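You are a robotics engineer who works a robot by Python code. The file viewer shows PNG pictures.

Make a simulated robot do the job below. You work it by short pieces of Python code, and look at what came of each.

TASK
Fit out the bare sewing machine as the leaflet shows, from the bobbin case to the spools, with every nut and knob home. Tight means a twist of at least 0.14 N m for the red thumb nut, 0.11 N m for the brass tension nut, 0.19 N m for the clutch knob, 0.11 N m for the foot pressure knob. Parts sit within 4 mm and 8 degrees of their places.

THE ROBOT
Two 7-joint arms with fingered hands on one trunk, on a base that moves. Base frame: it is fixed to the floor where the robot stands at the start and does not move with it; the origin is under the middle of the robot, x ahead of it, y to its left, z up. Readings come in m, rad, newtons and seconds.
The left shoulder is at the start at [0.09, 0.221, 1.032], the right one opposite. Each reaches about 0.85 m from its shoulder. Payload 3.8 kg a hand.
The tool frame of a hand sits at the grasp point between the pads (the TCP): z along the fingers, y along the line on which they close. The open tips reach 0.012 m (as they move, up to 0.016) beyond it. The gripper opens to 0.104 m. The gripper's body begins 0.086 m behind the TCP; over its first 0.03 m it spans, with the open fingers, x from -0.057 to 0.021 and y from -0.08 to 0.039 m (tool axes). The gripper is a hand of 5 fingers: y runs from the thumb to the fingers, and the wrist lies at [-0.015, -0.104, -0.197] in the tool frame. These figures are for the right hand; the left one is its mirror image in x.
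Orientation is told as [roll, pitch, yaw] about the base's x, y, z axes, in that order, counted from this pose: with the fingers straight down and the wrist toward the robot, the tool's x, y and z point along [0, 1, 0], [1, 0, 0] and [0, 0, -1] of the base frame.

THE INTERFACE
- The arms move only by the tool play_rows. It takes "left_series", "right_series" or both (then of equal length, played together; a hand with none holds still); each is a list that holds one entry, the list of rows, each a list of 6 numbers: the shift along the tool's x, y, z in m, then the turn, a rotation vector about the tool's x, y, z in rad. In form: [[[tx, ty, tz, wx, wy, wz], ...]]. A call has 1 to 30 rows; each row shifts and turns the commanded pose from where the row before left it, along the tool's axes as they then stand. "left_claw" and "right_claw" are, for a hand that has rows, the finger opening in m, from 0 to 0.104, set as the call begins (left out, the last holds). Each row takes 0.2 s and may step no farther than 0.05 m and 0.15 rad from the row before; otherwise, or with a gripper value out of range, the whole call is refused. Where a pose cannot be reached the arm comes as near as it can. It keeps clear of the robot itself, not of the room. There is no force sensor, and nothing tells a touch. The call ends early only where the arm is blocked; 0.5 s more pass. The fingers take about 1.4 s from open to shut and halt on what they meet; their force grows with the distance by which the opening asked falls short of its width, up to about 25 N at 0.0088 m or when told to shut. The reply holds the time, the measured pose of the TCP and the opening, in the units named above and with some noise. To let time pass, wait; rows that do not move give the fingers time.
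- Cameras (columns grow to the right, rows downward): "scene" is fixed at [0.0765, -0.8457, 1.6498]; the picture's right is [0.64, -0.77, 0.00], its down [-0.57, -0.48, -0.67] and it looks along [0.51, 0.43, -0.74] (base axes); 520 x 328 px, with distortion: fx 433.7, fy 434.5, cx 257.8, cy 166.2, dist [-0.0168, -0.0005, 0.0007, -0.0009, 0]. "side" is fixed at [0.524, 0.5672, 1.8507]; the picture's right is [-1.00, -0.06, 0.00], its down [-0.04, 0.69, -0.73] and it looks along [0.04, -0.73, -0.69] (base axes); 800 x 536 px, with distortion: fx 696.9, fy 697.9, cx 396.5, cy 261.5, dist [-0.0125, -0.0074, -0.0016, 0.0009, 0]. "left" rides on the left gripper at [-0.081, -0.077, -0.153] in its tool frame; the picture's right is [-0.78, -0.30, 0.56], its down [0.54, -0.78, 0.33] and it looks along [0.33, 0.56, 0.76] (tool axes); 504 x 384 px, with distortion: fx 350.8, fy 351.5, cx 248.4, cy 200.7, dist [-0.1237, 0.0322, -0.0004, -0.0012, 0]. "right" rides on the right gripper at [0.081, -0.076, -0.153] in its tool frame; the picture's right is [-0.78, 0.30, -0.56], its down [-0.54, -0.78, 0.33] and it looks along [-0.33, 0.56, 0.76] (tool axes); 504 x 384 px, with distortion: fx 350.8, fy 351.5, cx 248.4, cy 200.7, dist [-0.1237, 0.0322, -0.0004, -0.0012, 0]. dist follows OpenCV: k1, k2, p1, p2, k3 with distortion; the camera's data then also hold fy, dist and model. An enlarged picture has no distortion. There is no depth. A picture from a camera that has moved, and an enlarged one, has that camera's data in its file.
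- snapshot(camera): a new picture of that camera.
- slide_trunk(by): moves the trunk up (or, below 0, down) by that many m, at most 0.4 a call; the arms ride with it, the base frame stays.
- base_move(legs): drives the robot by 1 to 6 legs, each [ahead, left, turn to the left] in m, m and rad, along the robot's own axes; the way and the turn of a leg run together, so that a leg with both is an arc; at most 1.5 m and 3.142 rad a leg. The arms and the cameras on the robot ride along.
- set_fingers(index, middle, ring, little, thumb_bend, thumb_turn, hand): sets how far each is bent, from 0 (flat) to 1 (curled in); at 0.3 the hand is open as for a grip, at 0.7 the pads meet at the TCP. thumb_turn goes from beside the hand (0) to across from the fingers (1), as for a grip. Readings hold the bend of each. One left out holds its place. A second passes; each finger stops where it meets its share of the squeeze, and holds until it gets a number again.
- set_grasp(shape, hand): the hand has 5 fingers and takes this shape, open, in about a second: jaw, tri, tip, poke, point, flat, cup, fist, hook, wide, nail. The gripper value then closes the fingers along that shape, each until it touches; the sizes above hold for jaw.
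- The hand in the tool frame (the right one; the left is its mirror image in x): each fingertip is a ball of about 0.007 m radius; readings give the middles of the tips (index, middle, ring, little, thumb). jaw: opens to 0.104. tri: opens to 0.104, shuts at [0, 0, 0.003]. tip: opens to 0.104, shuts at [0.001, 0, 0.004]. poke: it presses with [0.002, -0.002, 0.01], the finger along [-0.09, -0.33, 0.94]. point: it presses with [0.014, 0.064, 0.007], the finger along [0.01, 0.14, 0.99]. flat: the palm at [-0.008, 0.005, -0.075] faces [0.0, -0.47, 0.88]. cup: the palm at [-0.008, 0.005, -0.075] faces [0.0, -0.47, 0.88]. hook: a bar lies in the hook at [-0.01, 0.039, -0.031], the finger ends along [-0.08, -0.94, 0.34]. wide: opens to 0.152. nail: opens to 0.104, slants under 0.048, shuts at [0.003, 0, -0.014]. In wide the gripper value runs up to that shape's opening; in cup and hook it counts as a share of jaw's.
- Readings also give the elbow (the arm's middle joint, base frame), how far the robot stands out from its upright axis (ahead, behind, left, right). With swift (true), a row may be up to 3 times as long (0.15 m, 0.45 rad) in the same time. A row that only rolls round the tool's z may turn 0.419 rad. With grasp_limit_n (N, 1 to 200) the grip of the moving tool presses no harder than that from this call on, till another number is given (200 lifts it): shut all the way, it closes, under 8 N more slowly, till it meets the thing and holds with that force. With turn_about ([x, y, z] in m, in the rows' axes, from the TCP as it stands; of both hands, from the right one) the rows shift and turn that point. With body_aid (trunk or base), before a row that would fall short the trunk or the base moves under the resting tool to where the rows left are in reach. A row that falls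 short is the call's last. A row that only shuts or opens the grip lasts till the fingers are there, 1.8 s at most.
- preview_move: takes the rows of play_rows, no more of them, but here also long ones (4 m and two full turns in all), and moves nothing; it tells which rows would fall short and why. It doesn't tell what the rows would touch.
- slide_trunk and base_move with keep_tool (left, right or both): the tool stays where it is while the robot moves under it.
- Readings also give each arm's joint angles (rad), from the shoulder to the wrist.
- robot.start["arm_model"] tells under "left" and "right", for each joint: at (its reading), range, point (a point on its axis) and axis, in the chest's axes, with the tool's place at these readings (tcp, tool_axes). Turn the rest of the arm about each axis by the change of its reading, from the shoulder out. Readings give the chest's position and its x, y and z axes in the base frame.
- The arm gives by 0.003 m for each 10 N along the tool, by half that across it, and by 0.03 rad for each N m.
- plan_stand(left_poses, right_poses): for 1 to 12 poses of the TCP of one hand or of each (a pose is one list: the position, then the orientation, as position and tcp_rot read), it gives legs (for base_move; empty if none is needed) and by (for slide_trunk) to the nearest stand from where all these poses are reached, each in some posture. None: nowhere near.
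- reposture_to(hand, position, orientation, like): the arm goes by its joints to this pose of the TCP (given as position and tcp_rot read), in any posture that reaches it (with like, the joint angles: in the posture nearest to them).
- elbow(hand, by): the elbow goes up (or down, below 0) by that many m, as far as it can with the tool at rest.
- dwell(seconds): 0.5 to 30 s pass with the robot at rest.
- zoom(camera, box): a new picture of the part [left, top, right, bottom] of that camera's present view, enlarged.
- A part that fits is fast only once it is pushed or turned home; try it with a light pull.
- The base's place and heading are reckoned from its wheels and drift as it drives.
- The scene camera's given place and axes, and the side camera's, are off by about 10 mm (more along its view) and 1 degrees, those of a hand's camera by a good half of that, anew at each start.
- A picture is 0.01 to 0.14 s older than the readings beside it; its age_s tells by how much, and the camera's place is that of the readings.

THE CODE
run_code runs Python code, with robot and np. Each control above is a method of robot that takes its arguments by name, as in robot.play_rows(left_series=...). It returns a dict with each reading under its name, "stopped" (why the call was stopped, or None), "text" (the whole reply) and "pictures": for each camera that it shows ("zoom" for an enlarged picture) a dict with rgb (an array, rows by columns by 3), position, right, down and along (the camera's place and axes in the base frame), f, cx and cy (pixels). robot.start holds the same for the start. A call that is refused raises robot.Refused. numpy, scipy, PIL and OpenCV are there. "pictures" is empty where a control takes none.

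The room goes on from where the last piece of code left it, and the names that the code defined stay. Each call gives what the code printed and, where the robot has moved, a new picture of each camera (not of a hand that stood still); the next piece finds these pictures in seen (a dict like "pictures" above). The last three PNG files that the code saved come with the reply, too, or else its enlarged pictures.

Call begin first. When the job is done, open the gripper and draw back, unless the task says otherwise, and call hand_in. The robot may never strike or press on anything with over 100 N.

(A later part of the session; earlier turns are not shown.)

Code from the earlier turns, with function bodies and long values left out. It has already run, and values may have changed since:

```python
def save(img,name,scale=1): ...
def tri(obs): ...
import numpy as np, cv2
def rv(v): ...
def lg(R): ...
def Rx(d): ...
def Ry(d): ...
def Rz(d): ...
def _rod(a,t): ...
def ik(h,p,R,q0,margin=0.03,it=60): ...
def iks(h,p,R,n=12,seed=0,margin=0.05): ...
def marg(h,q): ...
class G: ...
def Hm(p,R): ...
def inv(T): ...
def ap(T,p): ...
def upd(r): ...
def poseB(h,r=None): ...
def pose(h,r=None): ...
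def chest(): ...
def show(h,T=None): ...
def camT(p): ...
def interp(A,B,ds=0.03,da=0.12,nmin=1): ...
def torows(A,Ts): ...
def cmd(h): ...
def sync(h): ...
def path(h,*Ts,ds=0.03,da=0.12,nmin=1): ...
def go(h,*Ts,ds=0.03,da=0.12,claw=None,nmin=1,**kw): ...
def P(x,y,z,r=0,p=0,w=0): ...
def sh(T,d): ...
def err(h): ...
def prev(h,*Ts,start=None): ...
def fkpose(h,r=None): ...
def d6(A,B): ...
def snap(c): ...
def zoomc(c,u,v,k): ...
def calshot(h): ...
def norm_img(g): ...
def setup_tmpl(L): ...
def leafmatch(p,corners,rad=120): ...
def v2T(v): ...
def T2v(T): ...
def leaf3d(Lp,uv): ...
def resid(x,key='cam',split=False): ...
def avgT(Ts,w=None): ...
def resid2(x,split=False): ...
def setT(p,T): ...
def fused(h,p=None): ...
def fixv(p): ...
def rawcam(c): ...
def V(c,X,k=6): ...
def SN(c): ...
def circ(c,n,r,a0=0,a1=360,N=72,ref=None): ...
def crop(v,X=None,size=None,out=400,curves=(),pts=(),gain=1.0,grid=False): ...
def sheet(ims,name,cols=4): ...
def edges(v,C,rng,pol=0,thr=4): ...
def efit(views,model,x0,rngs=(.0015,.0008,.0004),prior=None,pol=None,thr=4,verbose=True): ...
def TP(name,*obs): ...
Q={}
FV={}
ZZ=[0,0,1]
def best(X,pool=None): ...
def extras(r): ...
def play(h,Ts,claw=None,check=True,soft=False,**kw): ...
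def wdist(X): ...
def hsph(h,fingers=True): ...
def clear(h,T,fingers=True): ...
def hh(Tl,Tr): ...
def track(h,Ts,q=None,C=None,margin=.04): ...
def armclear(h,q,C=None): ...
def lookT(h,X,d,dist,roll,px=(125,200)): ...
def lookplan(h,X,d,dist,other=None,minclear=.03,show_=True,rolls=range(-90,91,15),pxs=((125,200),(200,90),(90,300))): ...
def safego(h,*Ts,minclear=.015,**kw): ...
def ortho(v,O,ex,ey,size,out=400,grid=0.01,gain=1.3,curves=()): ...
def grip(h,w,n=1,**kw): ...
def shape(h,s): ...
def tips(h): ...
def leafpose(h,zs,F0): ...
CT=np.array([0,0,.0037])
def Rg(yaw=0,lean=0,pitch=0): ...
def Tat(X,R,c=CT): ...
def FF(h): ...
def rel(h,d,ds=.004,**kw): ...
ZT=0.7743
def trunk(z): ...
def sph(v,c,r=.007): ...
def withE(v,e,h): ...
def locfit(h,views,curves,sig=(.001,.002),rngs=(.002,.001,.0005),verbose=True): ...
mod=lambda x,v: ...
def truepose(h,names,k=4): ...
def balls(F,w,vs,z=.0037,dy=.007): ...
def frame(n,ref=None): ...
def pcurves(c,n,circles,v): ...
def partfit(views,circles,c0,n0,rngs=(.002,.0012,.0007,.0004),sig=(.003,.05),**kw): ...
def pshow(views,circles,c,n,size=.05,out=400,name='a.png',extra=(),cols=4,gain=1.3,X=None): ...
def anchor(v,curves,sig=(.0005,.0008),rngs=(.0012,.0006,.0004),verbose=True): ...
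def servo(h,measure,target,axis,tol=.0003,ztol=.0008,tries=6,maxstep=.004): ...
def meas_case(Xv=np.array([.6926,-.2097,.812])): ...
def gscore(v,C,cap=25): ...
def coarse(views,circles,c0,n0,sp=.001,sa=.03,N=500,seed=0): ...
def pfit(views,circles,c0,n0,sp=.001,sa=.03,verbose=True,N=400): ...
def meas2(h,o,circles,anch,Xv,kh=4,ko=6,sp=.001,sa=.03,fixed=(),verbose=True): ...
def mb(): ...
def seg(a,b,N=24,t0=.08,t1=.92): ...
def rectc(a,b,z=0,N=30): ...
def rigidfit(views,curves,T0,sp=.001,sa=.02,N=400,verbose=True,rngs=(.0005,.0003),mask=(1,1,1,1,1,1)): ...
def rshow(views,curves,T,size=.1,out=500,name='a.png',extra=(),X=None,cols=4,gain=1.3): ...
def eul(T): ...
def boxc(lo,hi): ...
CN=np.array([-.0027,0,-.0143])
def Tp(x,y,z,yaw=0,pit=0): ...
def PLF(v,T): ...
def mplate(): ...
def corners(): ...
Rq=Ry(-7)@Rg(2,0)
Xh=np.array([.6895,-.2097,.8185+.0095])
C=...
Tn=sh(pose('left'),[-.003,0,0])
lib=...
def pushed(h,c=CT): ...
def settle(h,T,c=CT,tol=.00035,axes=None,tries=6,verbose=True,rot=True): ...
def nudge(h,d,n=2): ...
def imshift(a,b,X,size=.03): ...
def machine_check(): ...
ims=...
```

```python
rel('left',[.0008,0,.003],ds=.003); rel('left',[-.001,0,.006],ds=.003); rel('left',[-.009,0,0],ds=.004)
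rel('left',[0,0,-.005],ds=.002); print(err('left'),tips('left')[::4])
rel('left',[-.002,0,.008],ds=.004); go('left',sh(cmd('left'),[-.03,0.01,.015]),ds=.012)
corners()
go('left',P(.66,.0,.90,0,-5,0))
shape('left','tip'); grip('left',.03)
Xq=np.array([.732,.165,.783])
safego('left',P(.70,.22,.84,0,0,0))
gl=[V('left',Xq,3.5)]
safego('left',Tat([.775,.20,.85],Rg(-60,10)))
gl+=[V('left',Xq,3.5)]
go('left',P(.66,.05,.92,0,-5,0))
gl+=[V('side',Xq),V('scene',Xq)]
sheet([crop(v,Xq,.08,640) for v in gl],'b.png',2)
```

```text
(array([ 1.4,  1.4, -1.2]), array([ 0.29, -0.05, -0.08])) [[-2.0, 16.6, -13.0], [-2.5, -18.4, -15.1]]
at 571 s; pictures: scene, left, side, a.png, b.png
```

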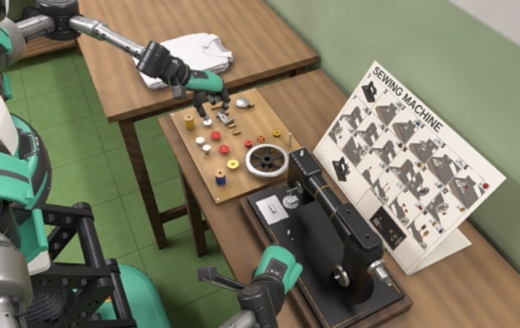

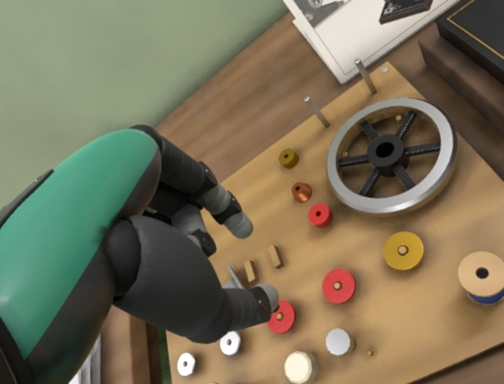

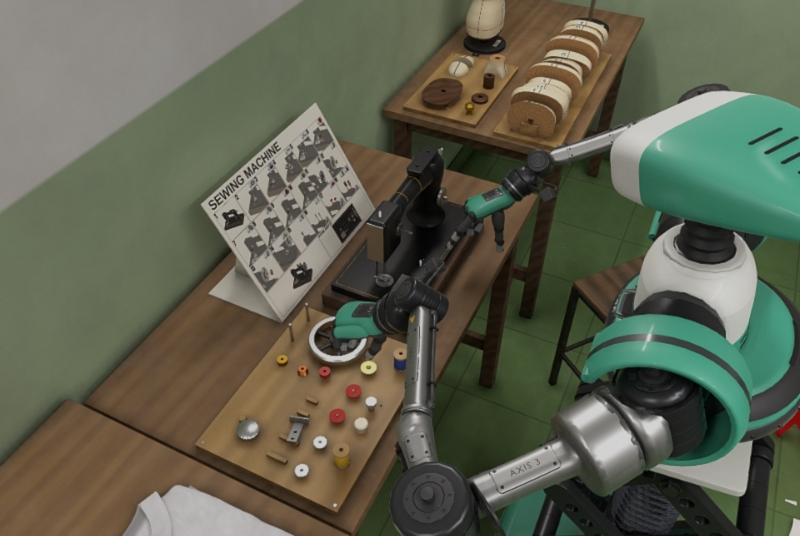

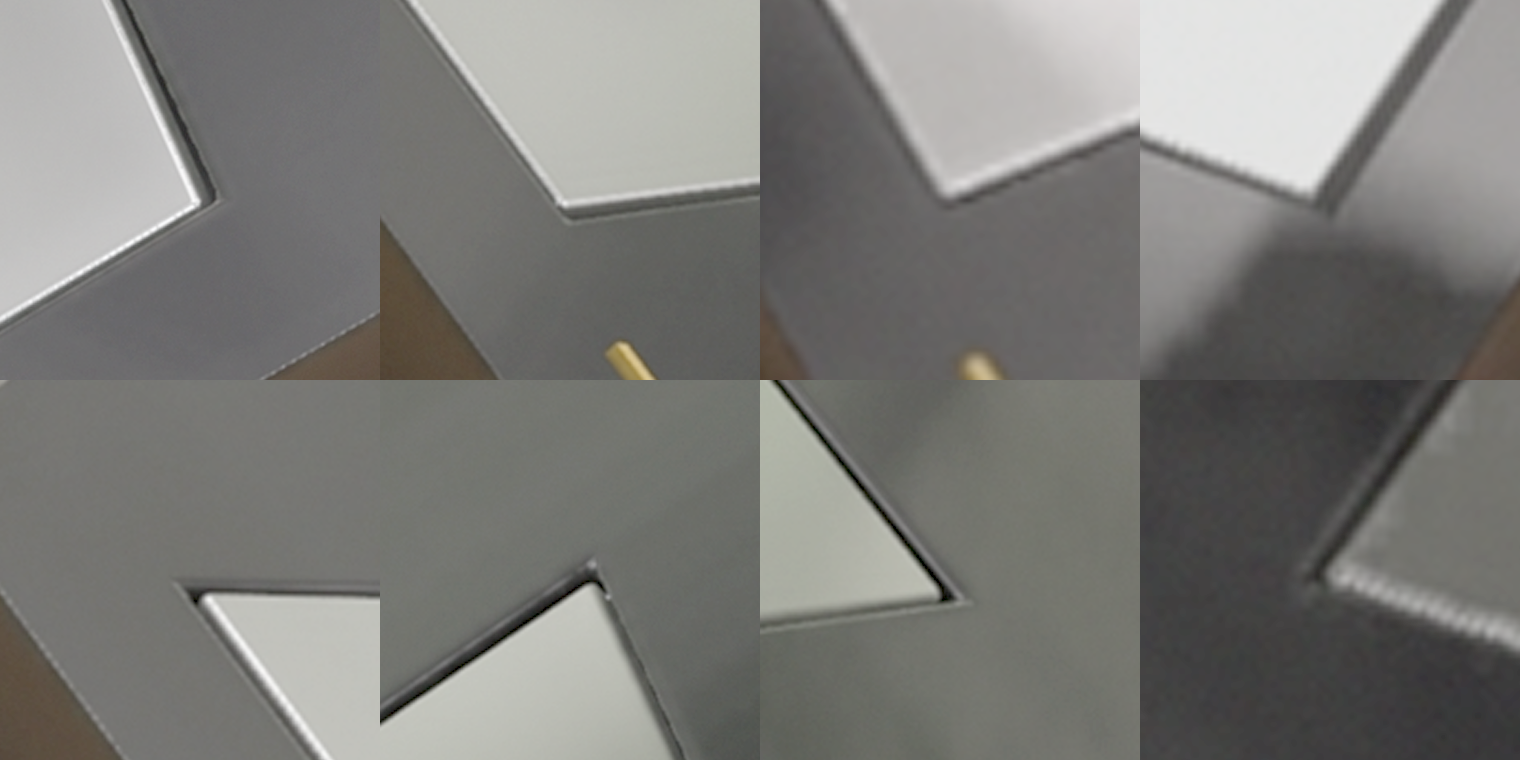

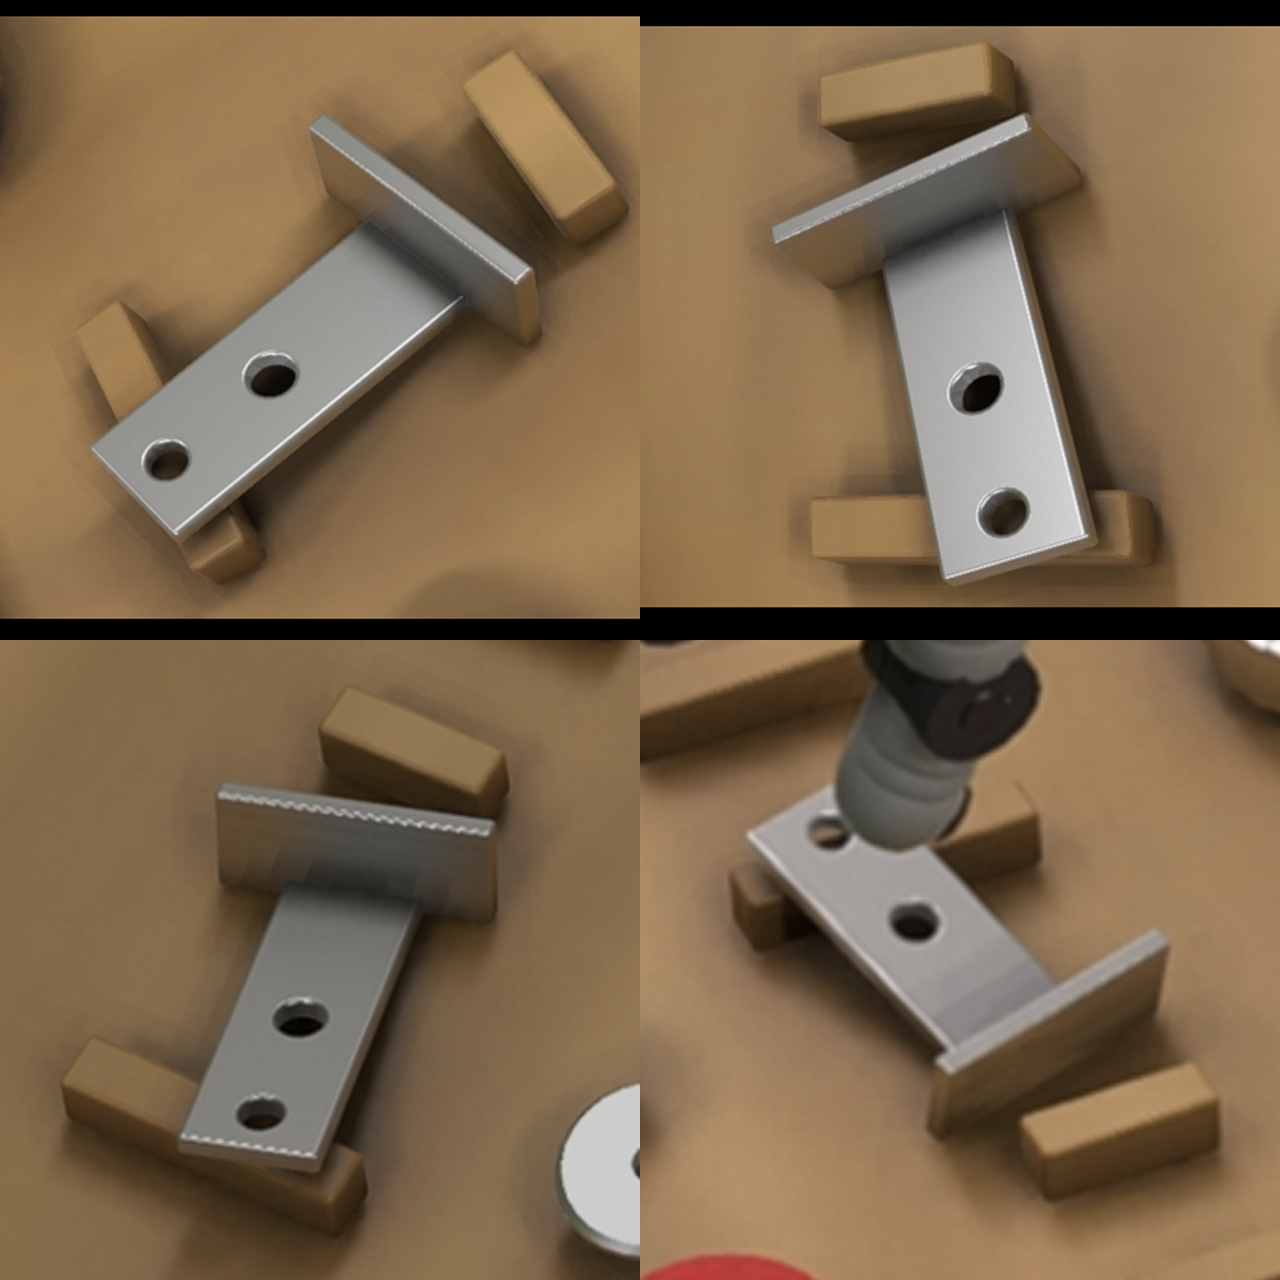

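```python
def cpx(v,u,w):
    u0,v0,s=v['_crop']; return (v,u/s+u0,w/s+v0)
def CT3(name,vs,*pts):
    X,e=tri([cpx(v,*p) for v,p in zip(vs,pts) if p is not None]); print(f'{name:8s}',X,np.round(np.array(e)*1000,1)); return X
g={}
g['h1']=CT3('h1',gl,(270,374),(335,388),(301,376),(274,281))
g['h2']=CT3('h2',gl,(165,459),(363,511),(261,472))
g['A']=CT3('A',gl,(92,450),(305,579),(181,497))
g['B']=CT3('B',gl,(177,534),(448,537),(319,516),(108,194))
g['FL']=CT3('FL',gl,(310,124),(134,241),(218,155))
g['FR']=CT3('FR',gl,(520,281),(388,127),(489,194),(295,421))
g['OL']=CT3('OL',gl,(322,115),(134,228),(222,143),(529,299))
g['OR']=CT3('OR',gl,(532,270),(386,115),(495,182),(307,433))
g['BL']=CT3('BL',gl,(326,192),(195,289),(221,243))
g['BR']=CT3('BR',gl,(531,346),(441,185),(491,282))
g['JL']=CT3('JL',gl,(365,224),(244,262),(287,245))
g['JR']=CT3('JR',gl,(462,297),(364,210),(416,263))
ey=(g['JL']+g['JR']-g['A']-g['B']);ey/=np.linalg.norm(ey); ex=g['FR']-g['FL']; ex-=ey*(ex@ey); ex/=np.linalg.norm(ex)
TG=Hm(g['h1'],np.c_[ex,ey,np.cross(ex,ey)]); print(eul(TG))
for k in g: print(k,np.round(ap(inv(TG),g[k])*1000,1))
CT3('blk1',gl,(463,85),(180,75),(319,90));CT3('blk2',gl,(565,222),(350,90),(482,149));CT3('blk3',gl,(516,50),(180,120),(349,47))
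```

```text
h1       [0.7295 0.1736 0.7836] [0.5 0.6 0.3 0.1]
h2       [0.7248 0.1894 0.7878] [0.4 0.4 0.2]
A        [0.7313 0.1973 0.7886] [0.7 0.7 0.3]
B        [0.7149 0.1923 0.7887] [0.6 0.7 0.4 0.2]
FL       [0.7541 0.1531 0.7886] [0.4 0.5 0.2]
FR       [0.72   0.1431 0.7889] [0.6 0.7 0.2 0.3]
OL       [0.7545 0.1513 0.7885] [0.6 0.2 0.2 0.3]
OR       [0.7205 0.1412 0.7883] [0.5 0.6 0.3 0.2]
BL       [0.7526 0.1568 0.7749] [0.3 0.2 0.3]
BR       [0.7196 0.1462 0.7735] [0.7 0.7 0.4]
JL       [0.7441 0.1546 0.7773] [0.5 0.5 0.2]
JR       [0.7281 0.1495 0.777 ] [0.5 0.4 0.2]
[ -14.42   -0.3  -163.05]
h1 [0. 0. 0.]
h2 [ -0.1 -17.   -0.1]
A [ -8.6 -22.7  -0.6]
B [  8.5 -22.7  -0.6]
FL [-17.5  24.7  11.6]
FR [18.  24.3 11.6]
OL [-17.3  26.5  11.9]
OR [18.  26.4 11.5]
BL [-17.3  24.3  -2.6]
BR [17.4 25.1 -4.1]
JL [-8.4 23.3 -0.5]
JR [ 8.3 23.6 -0.8]
blk1     [0.7485 0.1343 0.7861] [1.5 4.1 2.9]
blk2     [0.7267 0.135  0.7831] [0.9 0.8 0.5]
blk3     [0.7528 0.1291 0.7783] [1.3 4.1 2.9]
at 571 s; pictures: none, as the robot has not moved
```

```python
def GUIDE(v,T):
    p=ap(inv(T),v['position']); c=[circ([0,0,0],ZZ,.0034,N=40),circ([0,-.017,0],ZZ,.0029,N=40)]
    c+=[seg((-.0086,-.0228,0),(-.0086,.0235,0)),seg((.0086,-.0228,0),(.0086,.0235,0)),seg((-.0086,-.0228,0),(.0086,-.0228,0))]
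    c+=[seg((-.0178,.0243,.0118),(.0178,.0243,.0118)),seg((-.0178,.0267,.0118),(.0178,.0267,.0118))]
    yy=.0243 if p[1]<.025 else .0267
    c+=[seg((s*.0178,yy,-.003),(s*.0178,yy,.0118)) for s in (1,-1)]
    return c
TG=rigidfit([gl[2],gl[3]],GUIDE,TG,sp=.0005,sa=.015); print(TG[:3,3],eul(TG))
Rp=TG[:3,:3]@np.array([[0,-1,0],[-1,0,0],[0,0,-1.]]).T
Xg=ap(TG,[0,.0255,.0072]); print(Xg)
Tput=Tat([.795,.108,ZT+.0112],Rg(-68,0))
print(prev('left',Tat(Xg+[0,0,.05],Rp),Tat(Xg,Rp),sh(Tput,[0,0,.03]),Tput))
grip('left',.047)
safego('left',Tat(Xg+[0,0,.05],Rp)); go('left',Tat(Xg+[0,0,.012],Rp),ds=.012)
settle('left',Tat(Xg+[0,0,.012],Rp),tol=.0005)
rel('left',[0,0,-.011],ds=.006)
F=settle('left',Tat(Xg,Rp),tol=.0004)
vl=V('left',Xg,2.7); ims=[crop(vl,Xg,.09,450,[ap(TG,C) for C in GUIDE(vl,TG)])]
r=grip('left',0.0,grasp_limit_n=8); print(r['left_grip_width'],tips('left')[::4])
rel('left',[0,0,.006],ds=.002); upd(robot.dwell(seconds=3)); print(G.r['left_grip_width'],tips('left')[::4])
vs_=[V('left',Xg,2.7),V('side',Xg),V('scene',Xg)]
T=rigidfit(vs_,GUIDE,sh(TG,[0,0,.0055]),sp=.001,sa=.04); print(T[:3,3],eul(T))
sheet(ims+[crop(v,Xg,.09,450,[ap(T,C) for C in GUIDE(v,T)]) for v in vs_],'a.png',4)
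```

```text
fit [0.0001 0.     0.0001 0.0003 0.0002 0.0001] [(145, 227, 0.07), (114, 246, 0.2)]
[0.7295 0.1736 0.7834] [ -14.43   -0.12 -163.39]
[0.7371 0.1482 0.784 ]
every row is in reach
left fingertips at the last pose, as now bent (base frame): [[0.779, -0.225, 0.785], [0.788, -0.199, 0.836], [0.804, -0.196, 0.844], [0.815, -0.195, 0.851], [0.779, -0.18, 0.786]]
settled 5 [ 0.18 -0.72 -0.21] [ 0.19 -0.24  0.25]
settled 6 [-0.27 -0.28 -0.08] [ 0.2  -0.2   0.22]
0.0311 [[0.0, 23.4, 3.5], [-0.5, -22.9, 2.8]]
0.0311 [[0.0, 23.4, 3.5], [-0.5, -22.9, 2.8]]
  fit [ 0.0001 -0.0001 -0.0005 -0.0001 -0.0004 -0.    ] [(88, 141, 0.11), (140, 236, 0.1), (6, 63, 0.36)]
[0.7304 0.1742 0.7865] [  -7.68   -0.57 -162.51]
at 602 s; pictures: scene, left, side, a.png
```

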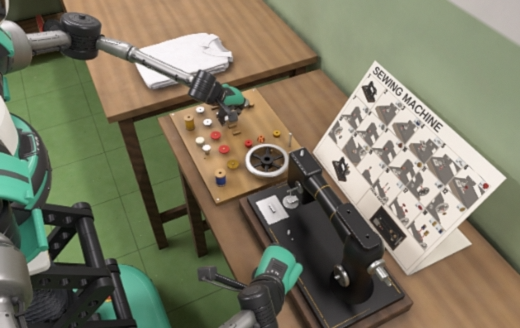

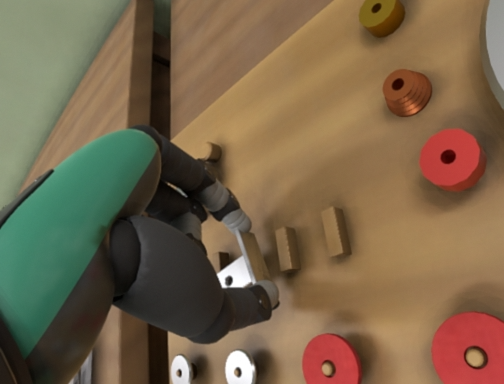

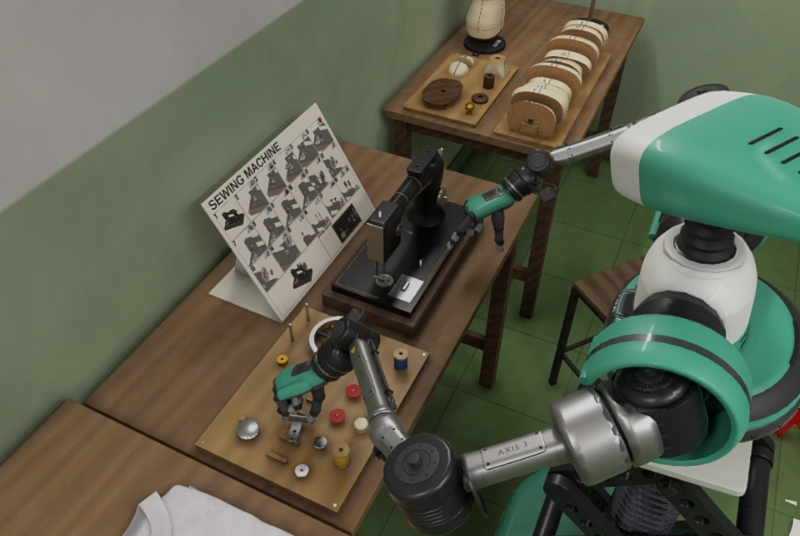

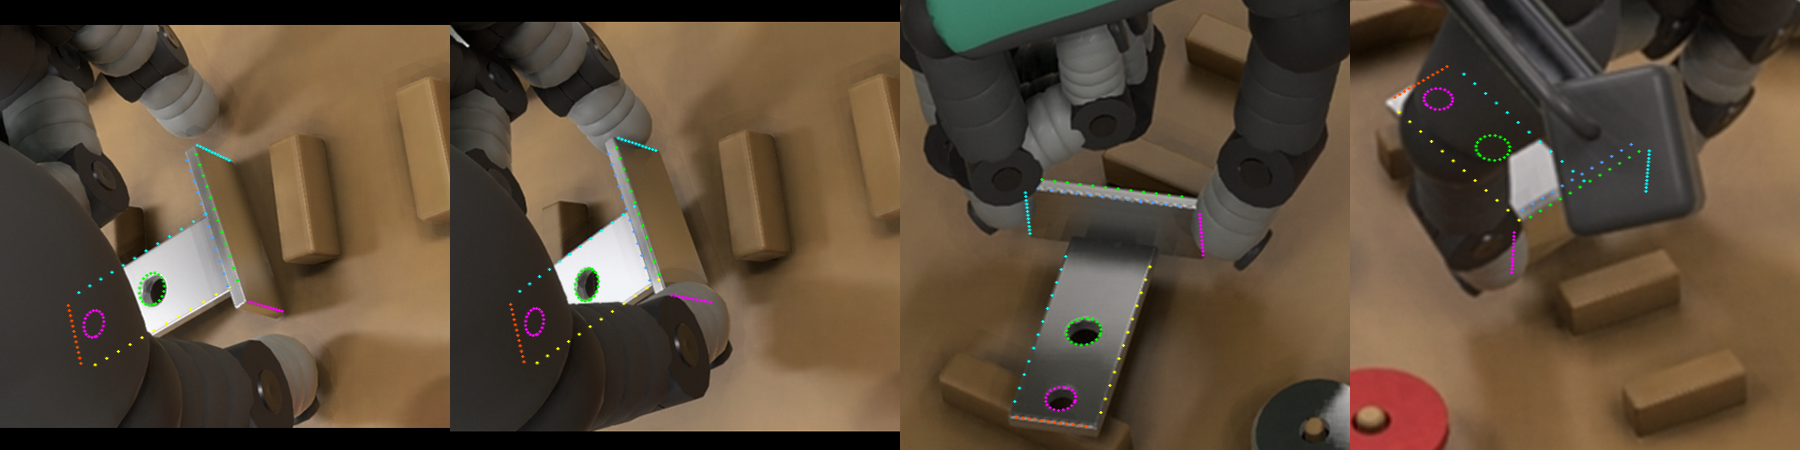

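```python
r=grip('left',0.0,grasp_limit_n=16); print(r['left_grip_width'],tips('left')[::4])
def mg(T,cams=('left','side'),sp=.001,sa=.04,k=2.7):
    X=ap(T,[0,.008,0]); vs_=[V(c,X,k if c in('left','right') else 6) for c in cams]
    T=rigidfit(vs_,GUIDE,T,sp=sp,sa=sa); print(T[:3,3],eul(T)); G.last=(vs_,GUIDE,T); return T
T=mg(T)
rel('left',[0,0,.005],ds=.002); T=mg(sh(T,[0,0,.0035]))
ims=[crop(v,Xg,.09,450,[ap(T,C) for C in GUIDE(v,T)]) for v in G.last[0]]
upd(robot.dwell(seconds=4)); T=mg(T); print(G.r['left_grip_width'])
sheet(ims+[crop(v,Xg,.09,450,[ap(T,C) for C in GUIDE(v,T)]) for v in G.last[0]],'a.png',4)
```

```text
0.0304 [[-0.7, 23.0, 3.9], [-0.5, -22.9, 2.8]]
  fit [-0.0001 -0.      0.     -0.0001  0.0001  0.    ] [(70, 138, 0.14), (137, 228, 0.1)]
[0.7305 0.1746 0.7864] [  -6.94   -0.63 -163.15]
  fit [-0.0001  0.0001  0.      0.0002 -0.0004  0.    ] [(76, 138, 0.13), (153, 228, 0.1)]
[0.7305 0.1743 0.791 ] [  -6.62   -0.38 -162.13]
  fit [-0.0001 -0.      0.     -0.0001  0.0003  0.    ] [(82, 137, 0.12), (133, 226, 0.11)]
[0.7305 0.1746 0.791 ] [  -7.02   -0.76 -162.49]
0.0297
at 615 s; pictures: scene, left, side, a.png
```

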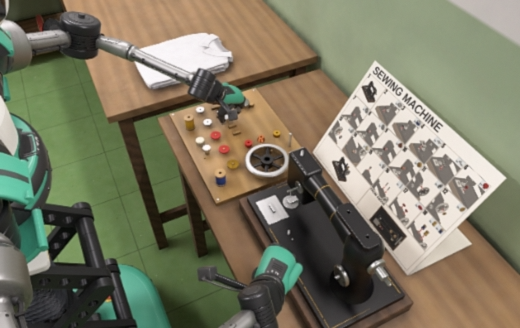

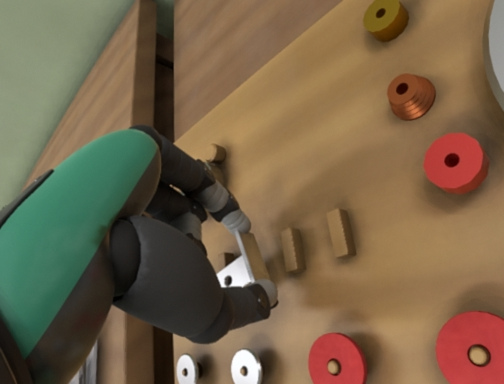

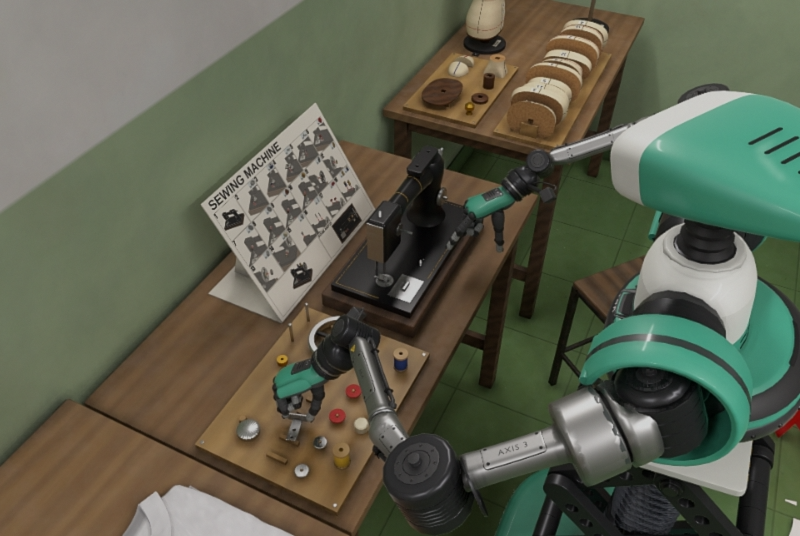

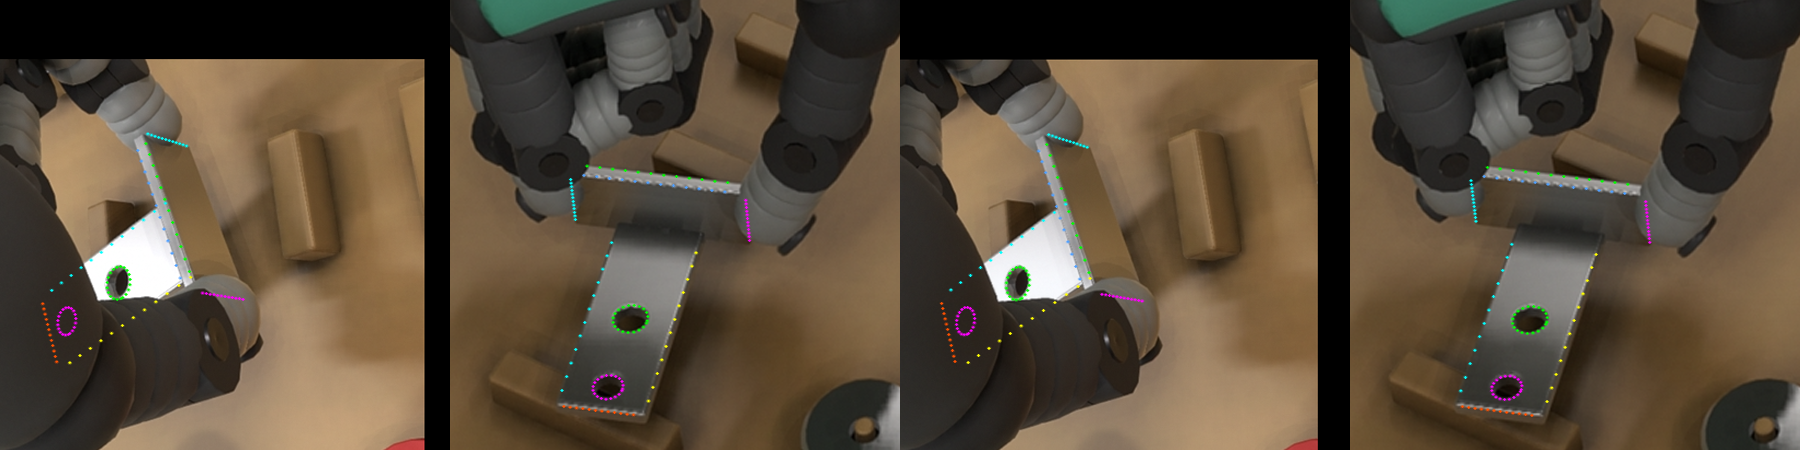

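```python
G.Th=inv(G.last[0][0]['F'])@T
def Tgd(fx,fy,z,dirn,tilt=0):
    R=Rz(dirn+90)@Rx(tilt); return Hm(np.array([fx,fy,z])-R@[0,.0255,0],R)@inv(G.Th)
rel('left',[0,0,.012],ds=.004)
go('left',Tgd(.790,.112,ZT+.003+.017,22,-1),ds=.008,da=.06)
go('left',Tgd(.790,.112,ZT+.003+.005,22,-1),ds=.004)
T=mg(pose('left')@G.Th,('left','scene'),sa=.02); print(G.r['left_grip_width'])
dz=ap(T,[0,.0255,-.003])[2]-ZT; print(dz,ap(T,[0,-.022,-.003])[2]-ZT)
rshow(*G.last,.09,450)
```

```text
fit [-0.0001  0.0004  0.0003  0.0002 -0.0001  0.0003] [(76, 133, 0.1), (83, 166, 0.15)]
[0.8167 0.122  0.7822] [ -1.59   0.38 112.12]
0.0296
0.0042272104083961315 0.0055476405098477954
at 626 s; pictures: scene, left, side, a.png
```

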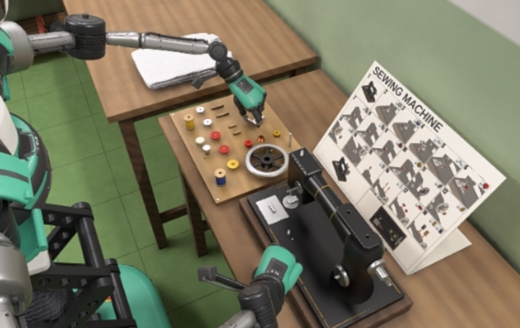

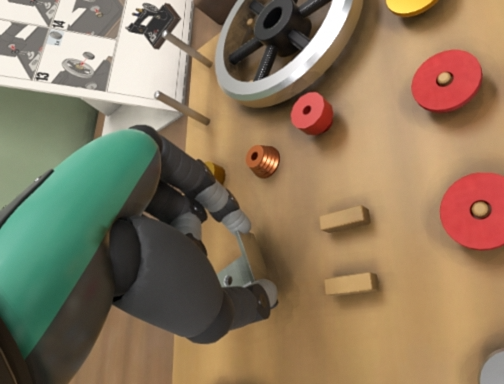

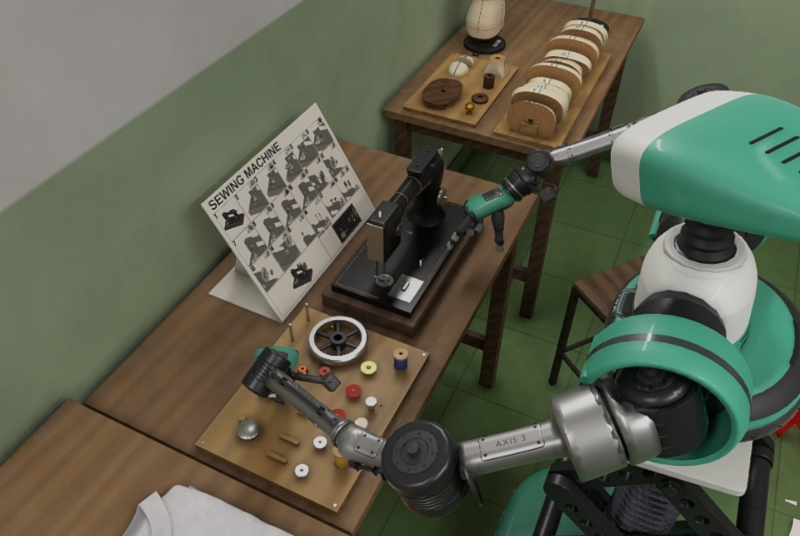

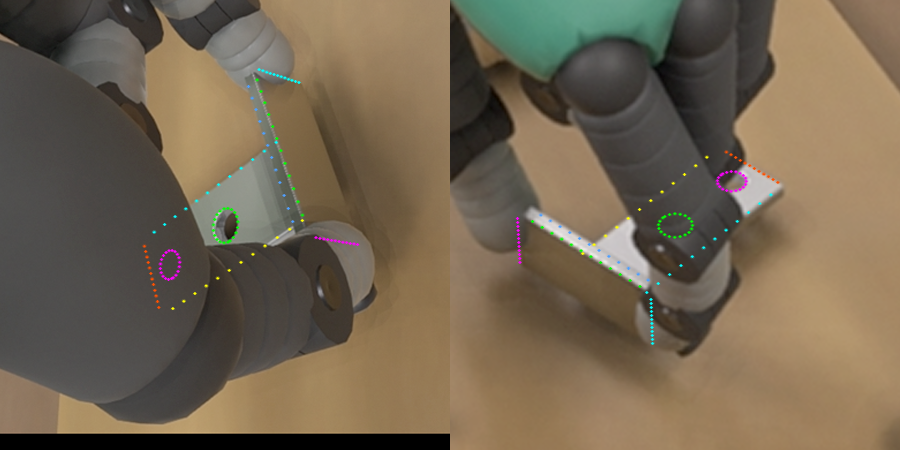

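```python
rel('left',[0,0,-.0042],ds=.0015); print(err('left'))
grip('left',.046); rel('left',[0,0,.03],ds=.01)
go('left',Tat([.76,.05,.88],Rg(0,20)),ds=.03)
TG=mg(Hm([.8167,.122,ZT+.003],Rz(112.1)),('side','scene','left'),sa=.01)
yaw=eul(TG)[2]-90
Rp=Rg(yaw,30); Xg=ap(TG,[-.013,.0255,0]); Xg[2]=ZT+.003+.0082
Tm=Tat([.6947-.013,-.286+.0255,.8175+.003+.0082],Rg(-90,30))
print(prev('left',Tat(Xg+[0,0,.04],Rp),Tat(Xg,Rp),Tat([.7,-.05,.86],Rg(-30,30)),sh(Tm,[-.02,.03,.02]),Tm)); print(clear('left',Tm,False),clear('left',sh(Tm,[0,0,.016]),False),hh(Tm,cmd('right')))
rshow(*G.last,.09,450)
```

```text
(array([ 2.7, -0.5,  0.2]), array([0.23, 0.07, 0.28]))
  fit [ 0.0001  0.0001 -0.0001 -0.0003 -0.0001 -0.0004] [(158, 234, 0.09), (31, 219, 0.54), (123, 224, 0.1)]
[0.8163 0.1211 0.7763] [  0.13  -0.27 112.75]
every row is in reach
left fingertips at the last pose, as now bent (base frame): [[0.522, -0.528, 0.827], [0.519, -0.49, 0.876], [0.529, -0.491, 0.891], [0.535, -0.493, 0.902], [0.545, -0.472, 0.828]]
0.015093845593414281 0.013595852503596541 0.02283274128164853
at 639 s; pictures: scene, left, side, a.png
```

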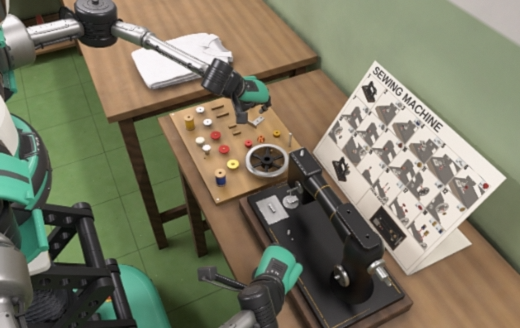

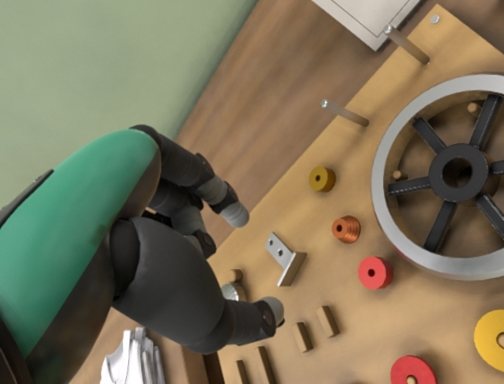

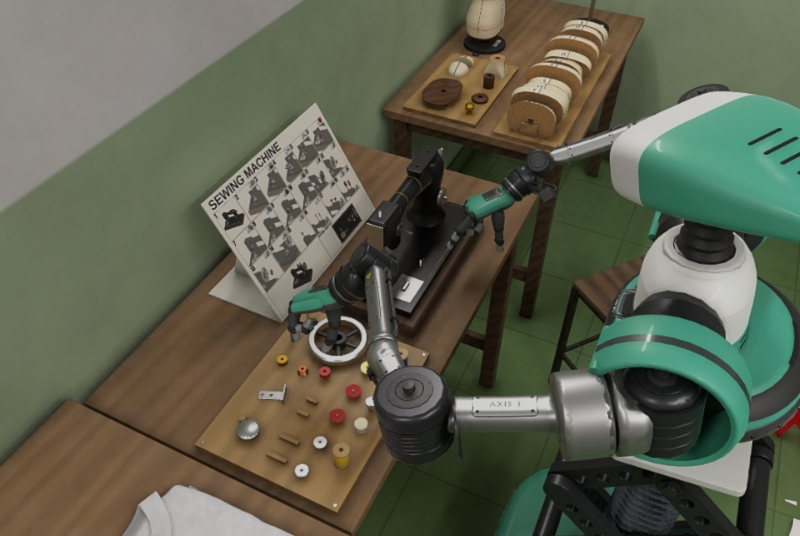

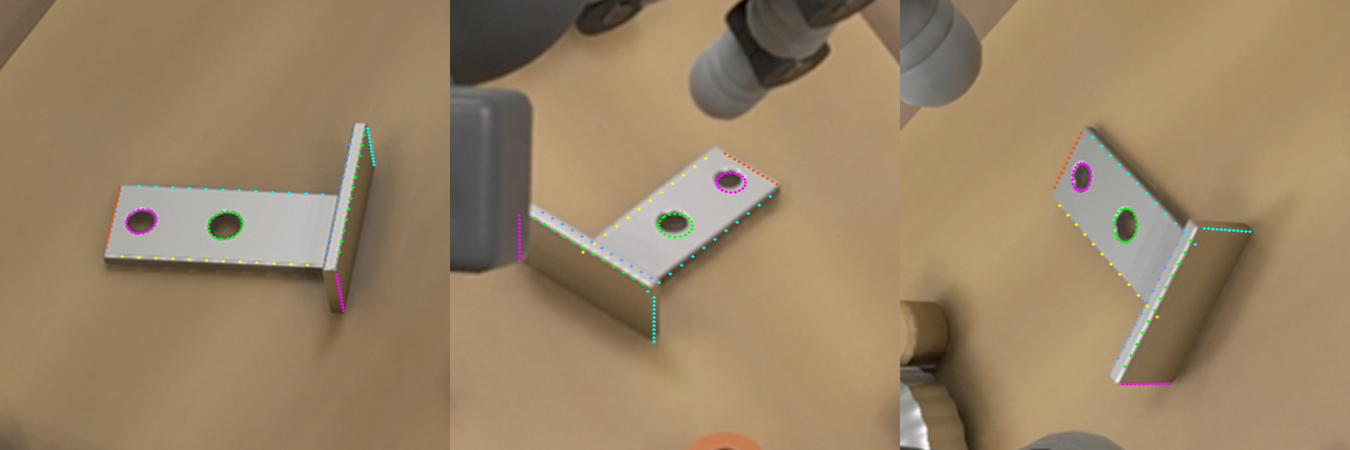

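```python
TG=rigidfit(G.last[0][:2],GUIDE,Hm([.8163,.1215,ZT+.003],Rz(112.7)),sp=.0005,sa=.01,mask=(1,1,1,0,0,1)); print(TG[:3,3],eul(TG))
Xs=np.array([.6947,-.290,.825])
T=lookplan('right',Xs,[.35,.75,-.5],.34,other=Tm)
safego('right',T)
upd(robot.dwell(seconds=.5))
sv=[V('right',Xs,6),V('side',Xs),V('scene',Xs)]
yaw=eul(TG)[2]-90
Rp=Rg(yaw,30); Xg=ap(TG,[-.013,.0255,.0082]); CP=np.array([-.0008,0,.0037])
grip('left',.015)
safego('left',Tat(Xg+[0,0,.04],Rp,CP)); go('left',Tat(Xg+[0,0,.014],Rp,CP),ds=.012)
settle('left',Tat(Xg+[0,0,.012],Rp,CP),c=CP,tol=.0006)
rel('left',[0,0,-.011],ds=.006)
F=settle('left',Tat(Xg,Rp,CP),c=CP,tol=.0004)
vs_=[V('left',Xg,3.5),V('side',Xg)]
print(tips('left')[::4])
sheet([crop(v,Xg,.07,450,[ap(TG,C) for C in GUIDE(v,TG)]) for v in vs_]+[crop(v,Xs,.04,450,gain=1.5) for v in sv],'a.png',3)
```

```text
fit [-0.0002  0.0002  0.0003  0.     -0.     -0.0005] [(164, 234, 0.08), (105, 204, 0.14)]
[0.8159 0.1215 0.7768] [ -0.    -0.   112.81]
look [0.03  0.119 0.19  0.632] (90, (90, 300)) right p=[ 0.5965 -0.4464  0.8562] rpy=[ 58.8  53.  -52. ] 
clearance 0.008652805065537023 0.3491960504811295
Traceback (most recent call last):
  File "code70", line 10, in <module>
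    safego('left',Tat(Xg+[0,0,.04],Rp,CP)); go('left',Tat(Xg+[0,0,.014],Rp,CP),ds=.012)
    ~~~~~~^^^^^^^^^^^^^^^^^^^^^^^^^^^^^^^^
RuntimeError: clear
at 649 s; pictures: scene, right, left, side, 943_zoom.png, 944_zoom.png, 945_zoom.png
```

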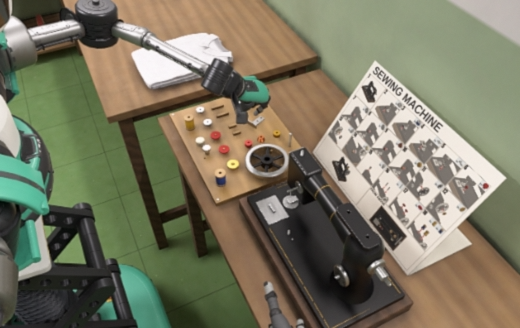

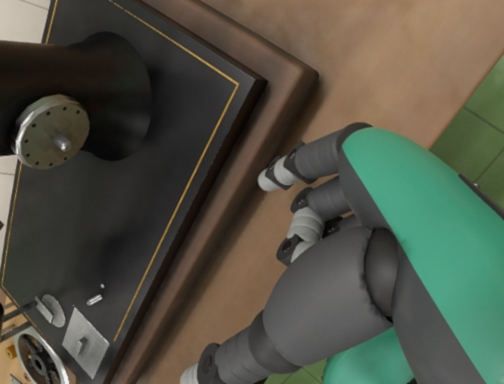

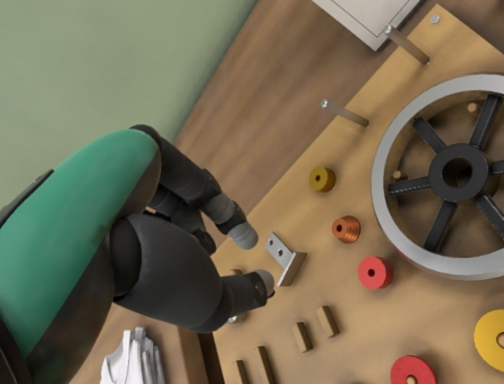

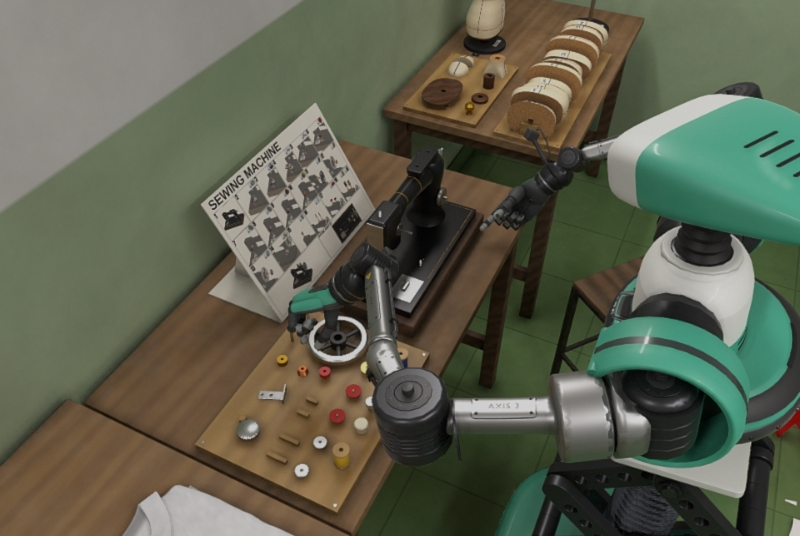

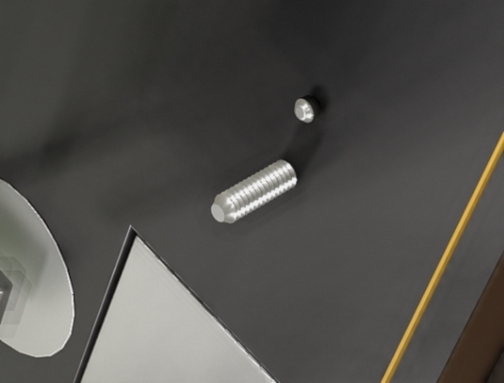

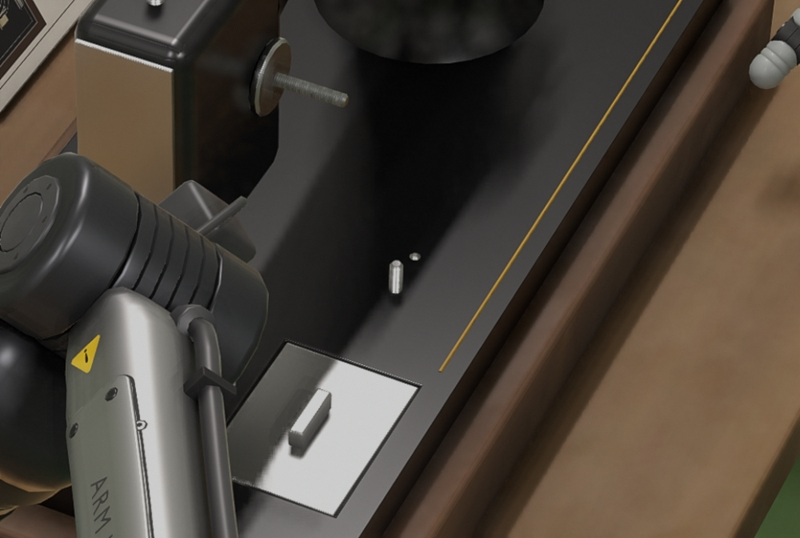

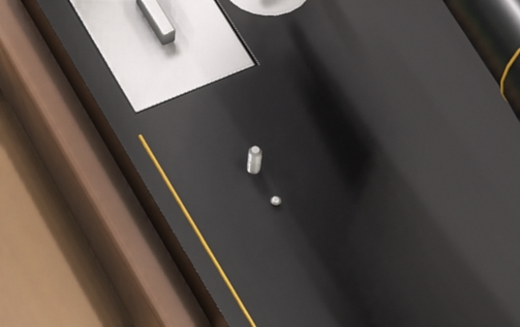

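```python
STUD=[(0,.0013),(-.0018,.0025,'side',-.010),(-.0135,.0025,'near')]
c,n=pfit(sv[1:],STUD,Q['gstud']+[0,0,.0005],ZZ,sp=.0005,sa=.003); print(c,n); XS=c
PIN=[(0,.001),(-.001,.0018),(-.0025,.0018,'near')]
c2,n=pfit(sv[1:],PIN,Q['gpin'],ZZ,sp=.0004,sa=.003); print(c2); XPIN=c2
ims=[crop(v,Xs,.03,450,pcurves(XS,n,STUD,v)+pcurves(XPIN,n,PIN,v),gain=1.3) for v in sv]
safego('left',Tat(Xg+[0,0,.04],Rp,CP),minclear=.005); go('left',Tat(Xg+[0,0,.014],Rp,CP),ds=.012)
settle('left',Tat(Xg+[0,0,.012],Rp,CP),c=CP,tol=.0006)
rel('left',[0,0,-.011],ds=.006)
F=settle('left',Tat(Xg,Rp,CP),c=CP,tol=.0004)
vs_=[V('left',Xg,3.5),V('side',Xg)]
print(tips('left')[::4])
sheet(ims+[crop(v,Xg,.07,450,[ap(TG,C) for C in GUIDE(v,TG)]) for v in vs_],'a.png',3)
```

```text
fit [ 0.6947 -0.2866  0.8305 -0.0001 -0.0005] [(82, 145, 0.1), (107, 152, 0.09)]
[ 0.6947 -0.2866  0.8305] [-0.0084 -0.0282  0.9996]
  fit [ 0.6947 -0.3035  0.8203 -0.      0.0014] [(114, 145, 0.05), (73, 178, 0.25)]
[ 0.6947 -0.3035  0.8203]
settled 1 [-0.08  0.03 -0.14] [ 0.03 -0.04 -0.26]
settled 4 [-0.03  0.56 -0.12] [-0.11 -0.07 -0.25]
[[-1.3, 14.2, 3.7], [0.3, -14.2, 3.6]]
at 661 s; pictures: scene, left, side, a.png
```

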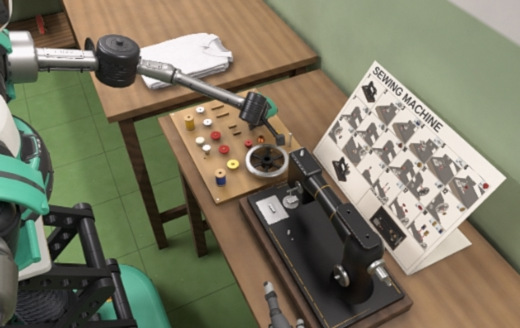

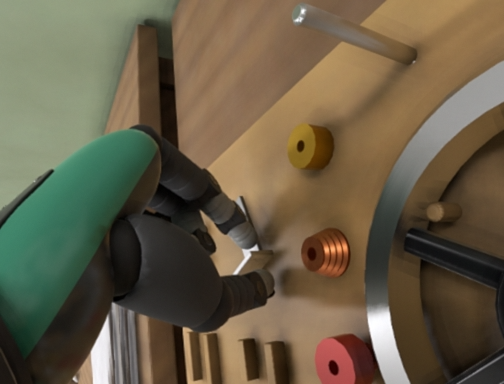

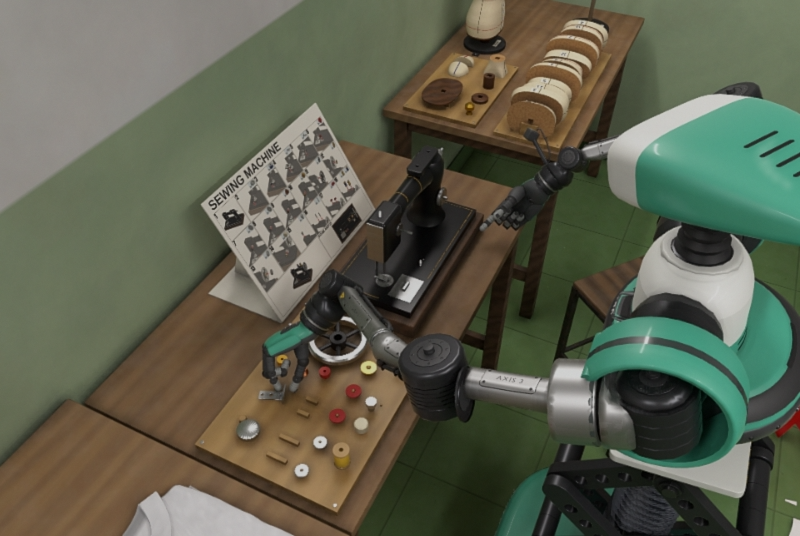

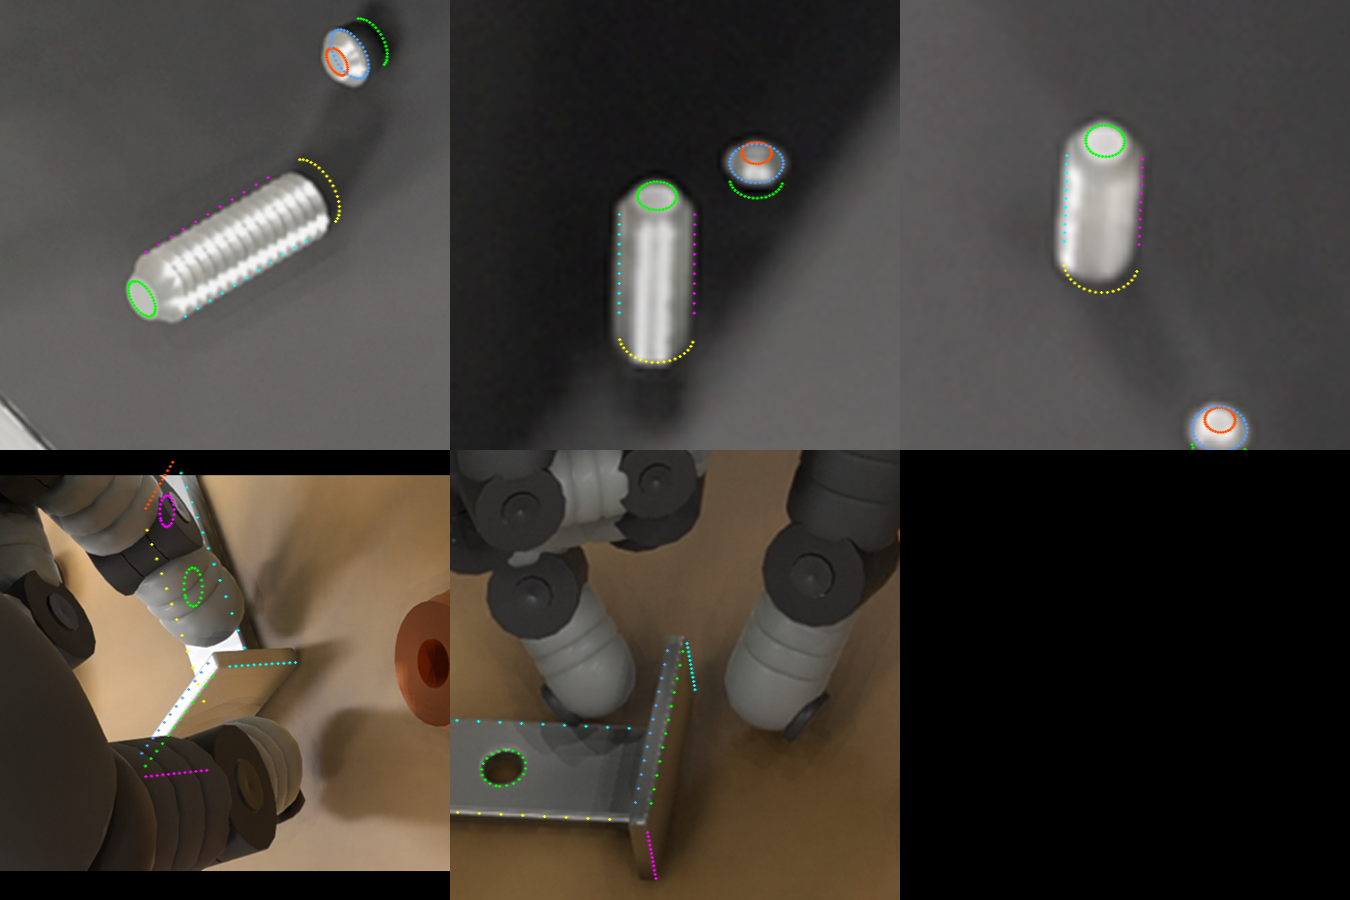

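```python
XS=np.array([.6947,-.2865,.8305])
r=grip('left',0.0,grasp_limit_n=16); print(r['left_grip_width'],tips('left')[::4])
rel('left',[0,0,.008],ds=.002); print(G.r['left_grip_width'],tips('left')[::4])
T=mg(sh(TG,[0,0,.007]),('side','left'),sp=.0015,sa=.06,k=3)
ims=[crop(v,ap(T,[0,.008,0]),.07,450,[ap(T,C) for C in GUIDE(v,T)]) for v in G.last[0]]
upd(robot.dwell(seconds=6)); T=mg(T,('side','left'),k=3); print(G.r['left_grip_width'])
sheet(ims+[crop(v,ap(T,[0,.008,0]),.07,450,[ap(T,C) for C in GUIDE(v,T)]) for v in G.last[0]],'a.png',4)
```

```text
0.0 [[-2.3, 5.6, 3.4], [0.2, -5.1, 3.1]]
0.0 [[-2.3, 5.6, 3.4], [-0.1, -4.6, 3.1]]
  fit [ 0.     -0.0004 -0.     -0.0006 -0.0001  0.0006] [(57, 184, 0.23), (64, 113, 0.13)]
[0.8162 0.1192 0.7805] [  6.99   3.14 109.67]
  fit [ 0.      0.      0.0001  0.0003  0.0001 -0.    ] [(111, 207, 0.14), (86, 131, 0.11)]
[0.8161 0.1201 0.7814] [  9.14  -0.15 110.65]
0.0
at 675 s; pictures: scene, left, side, a.png
```

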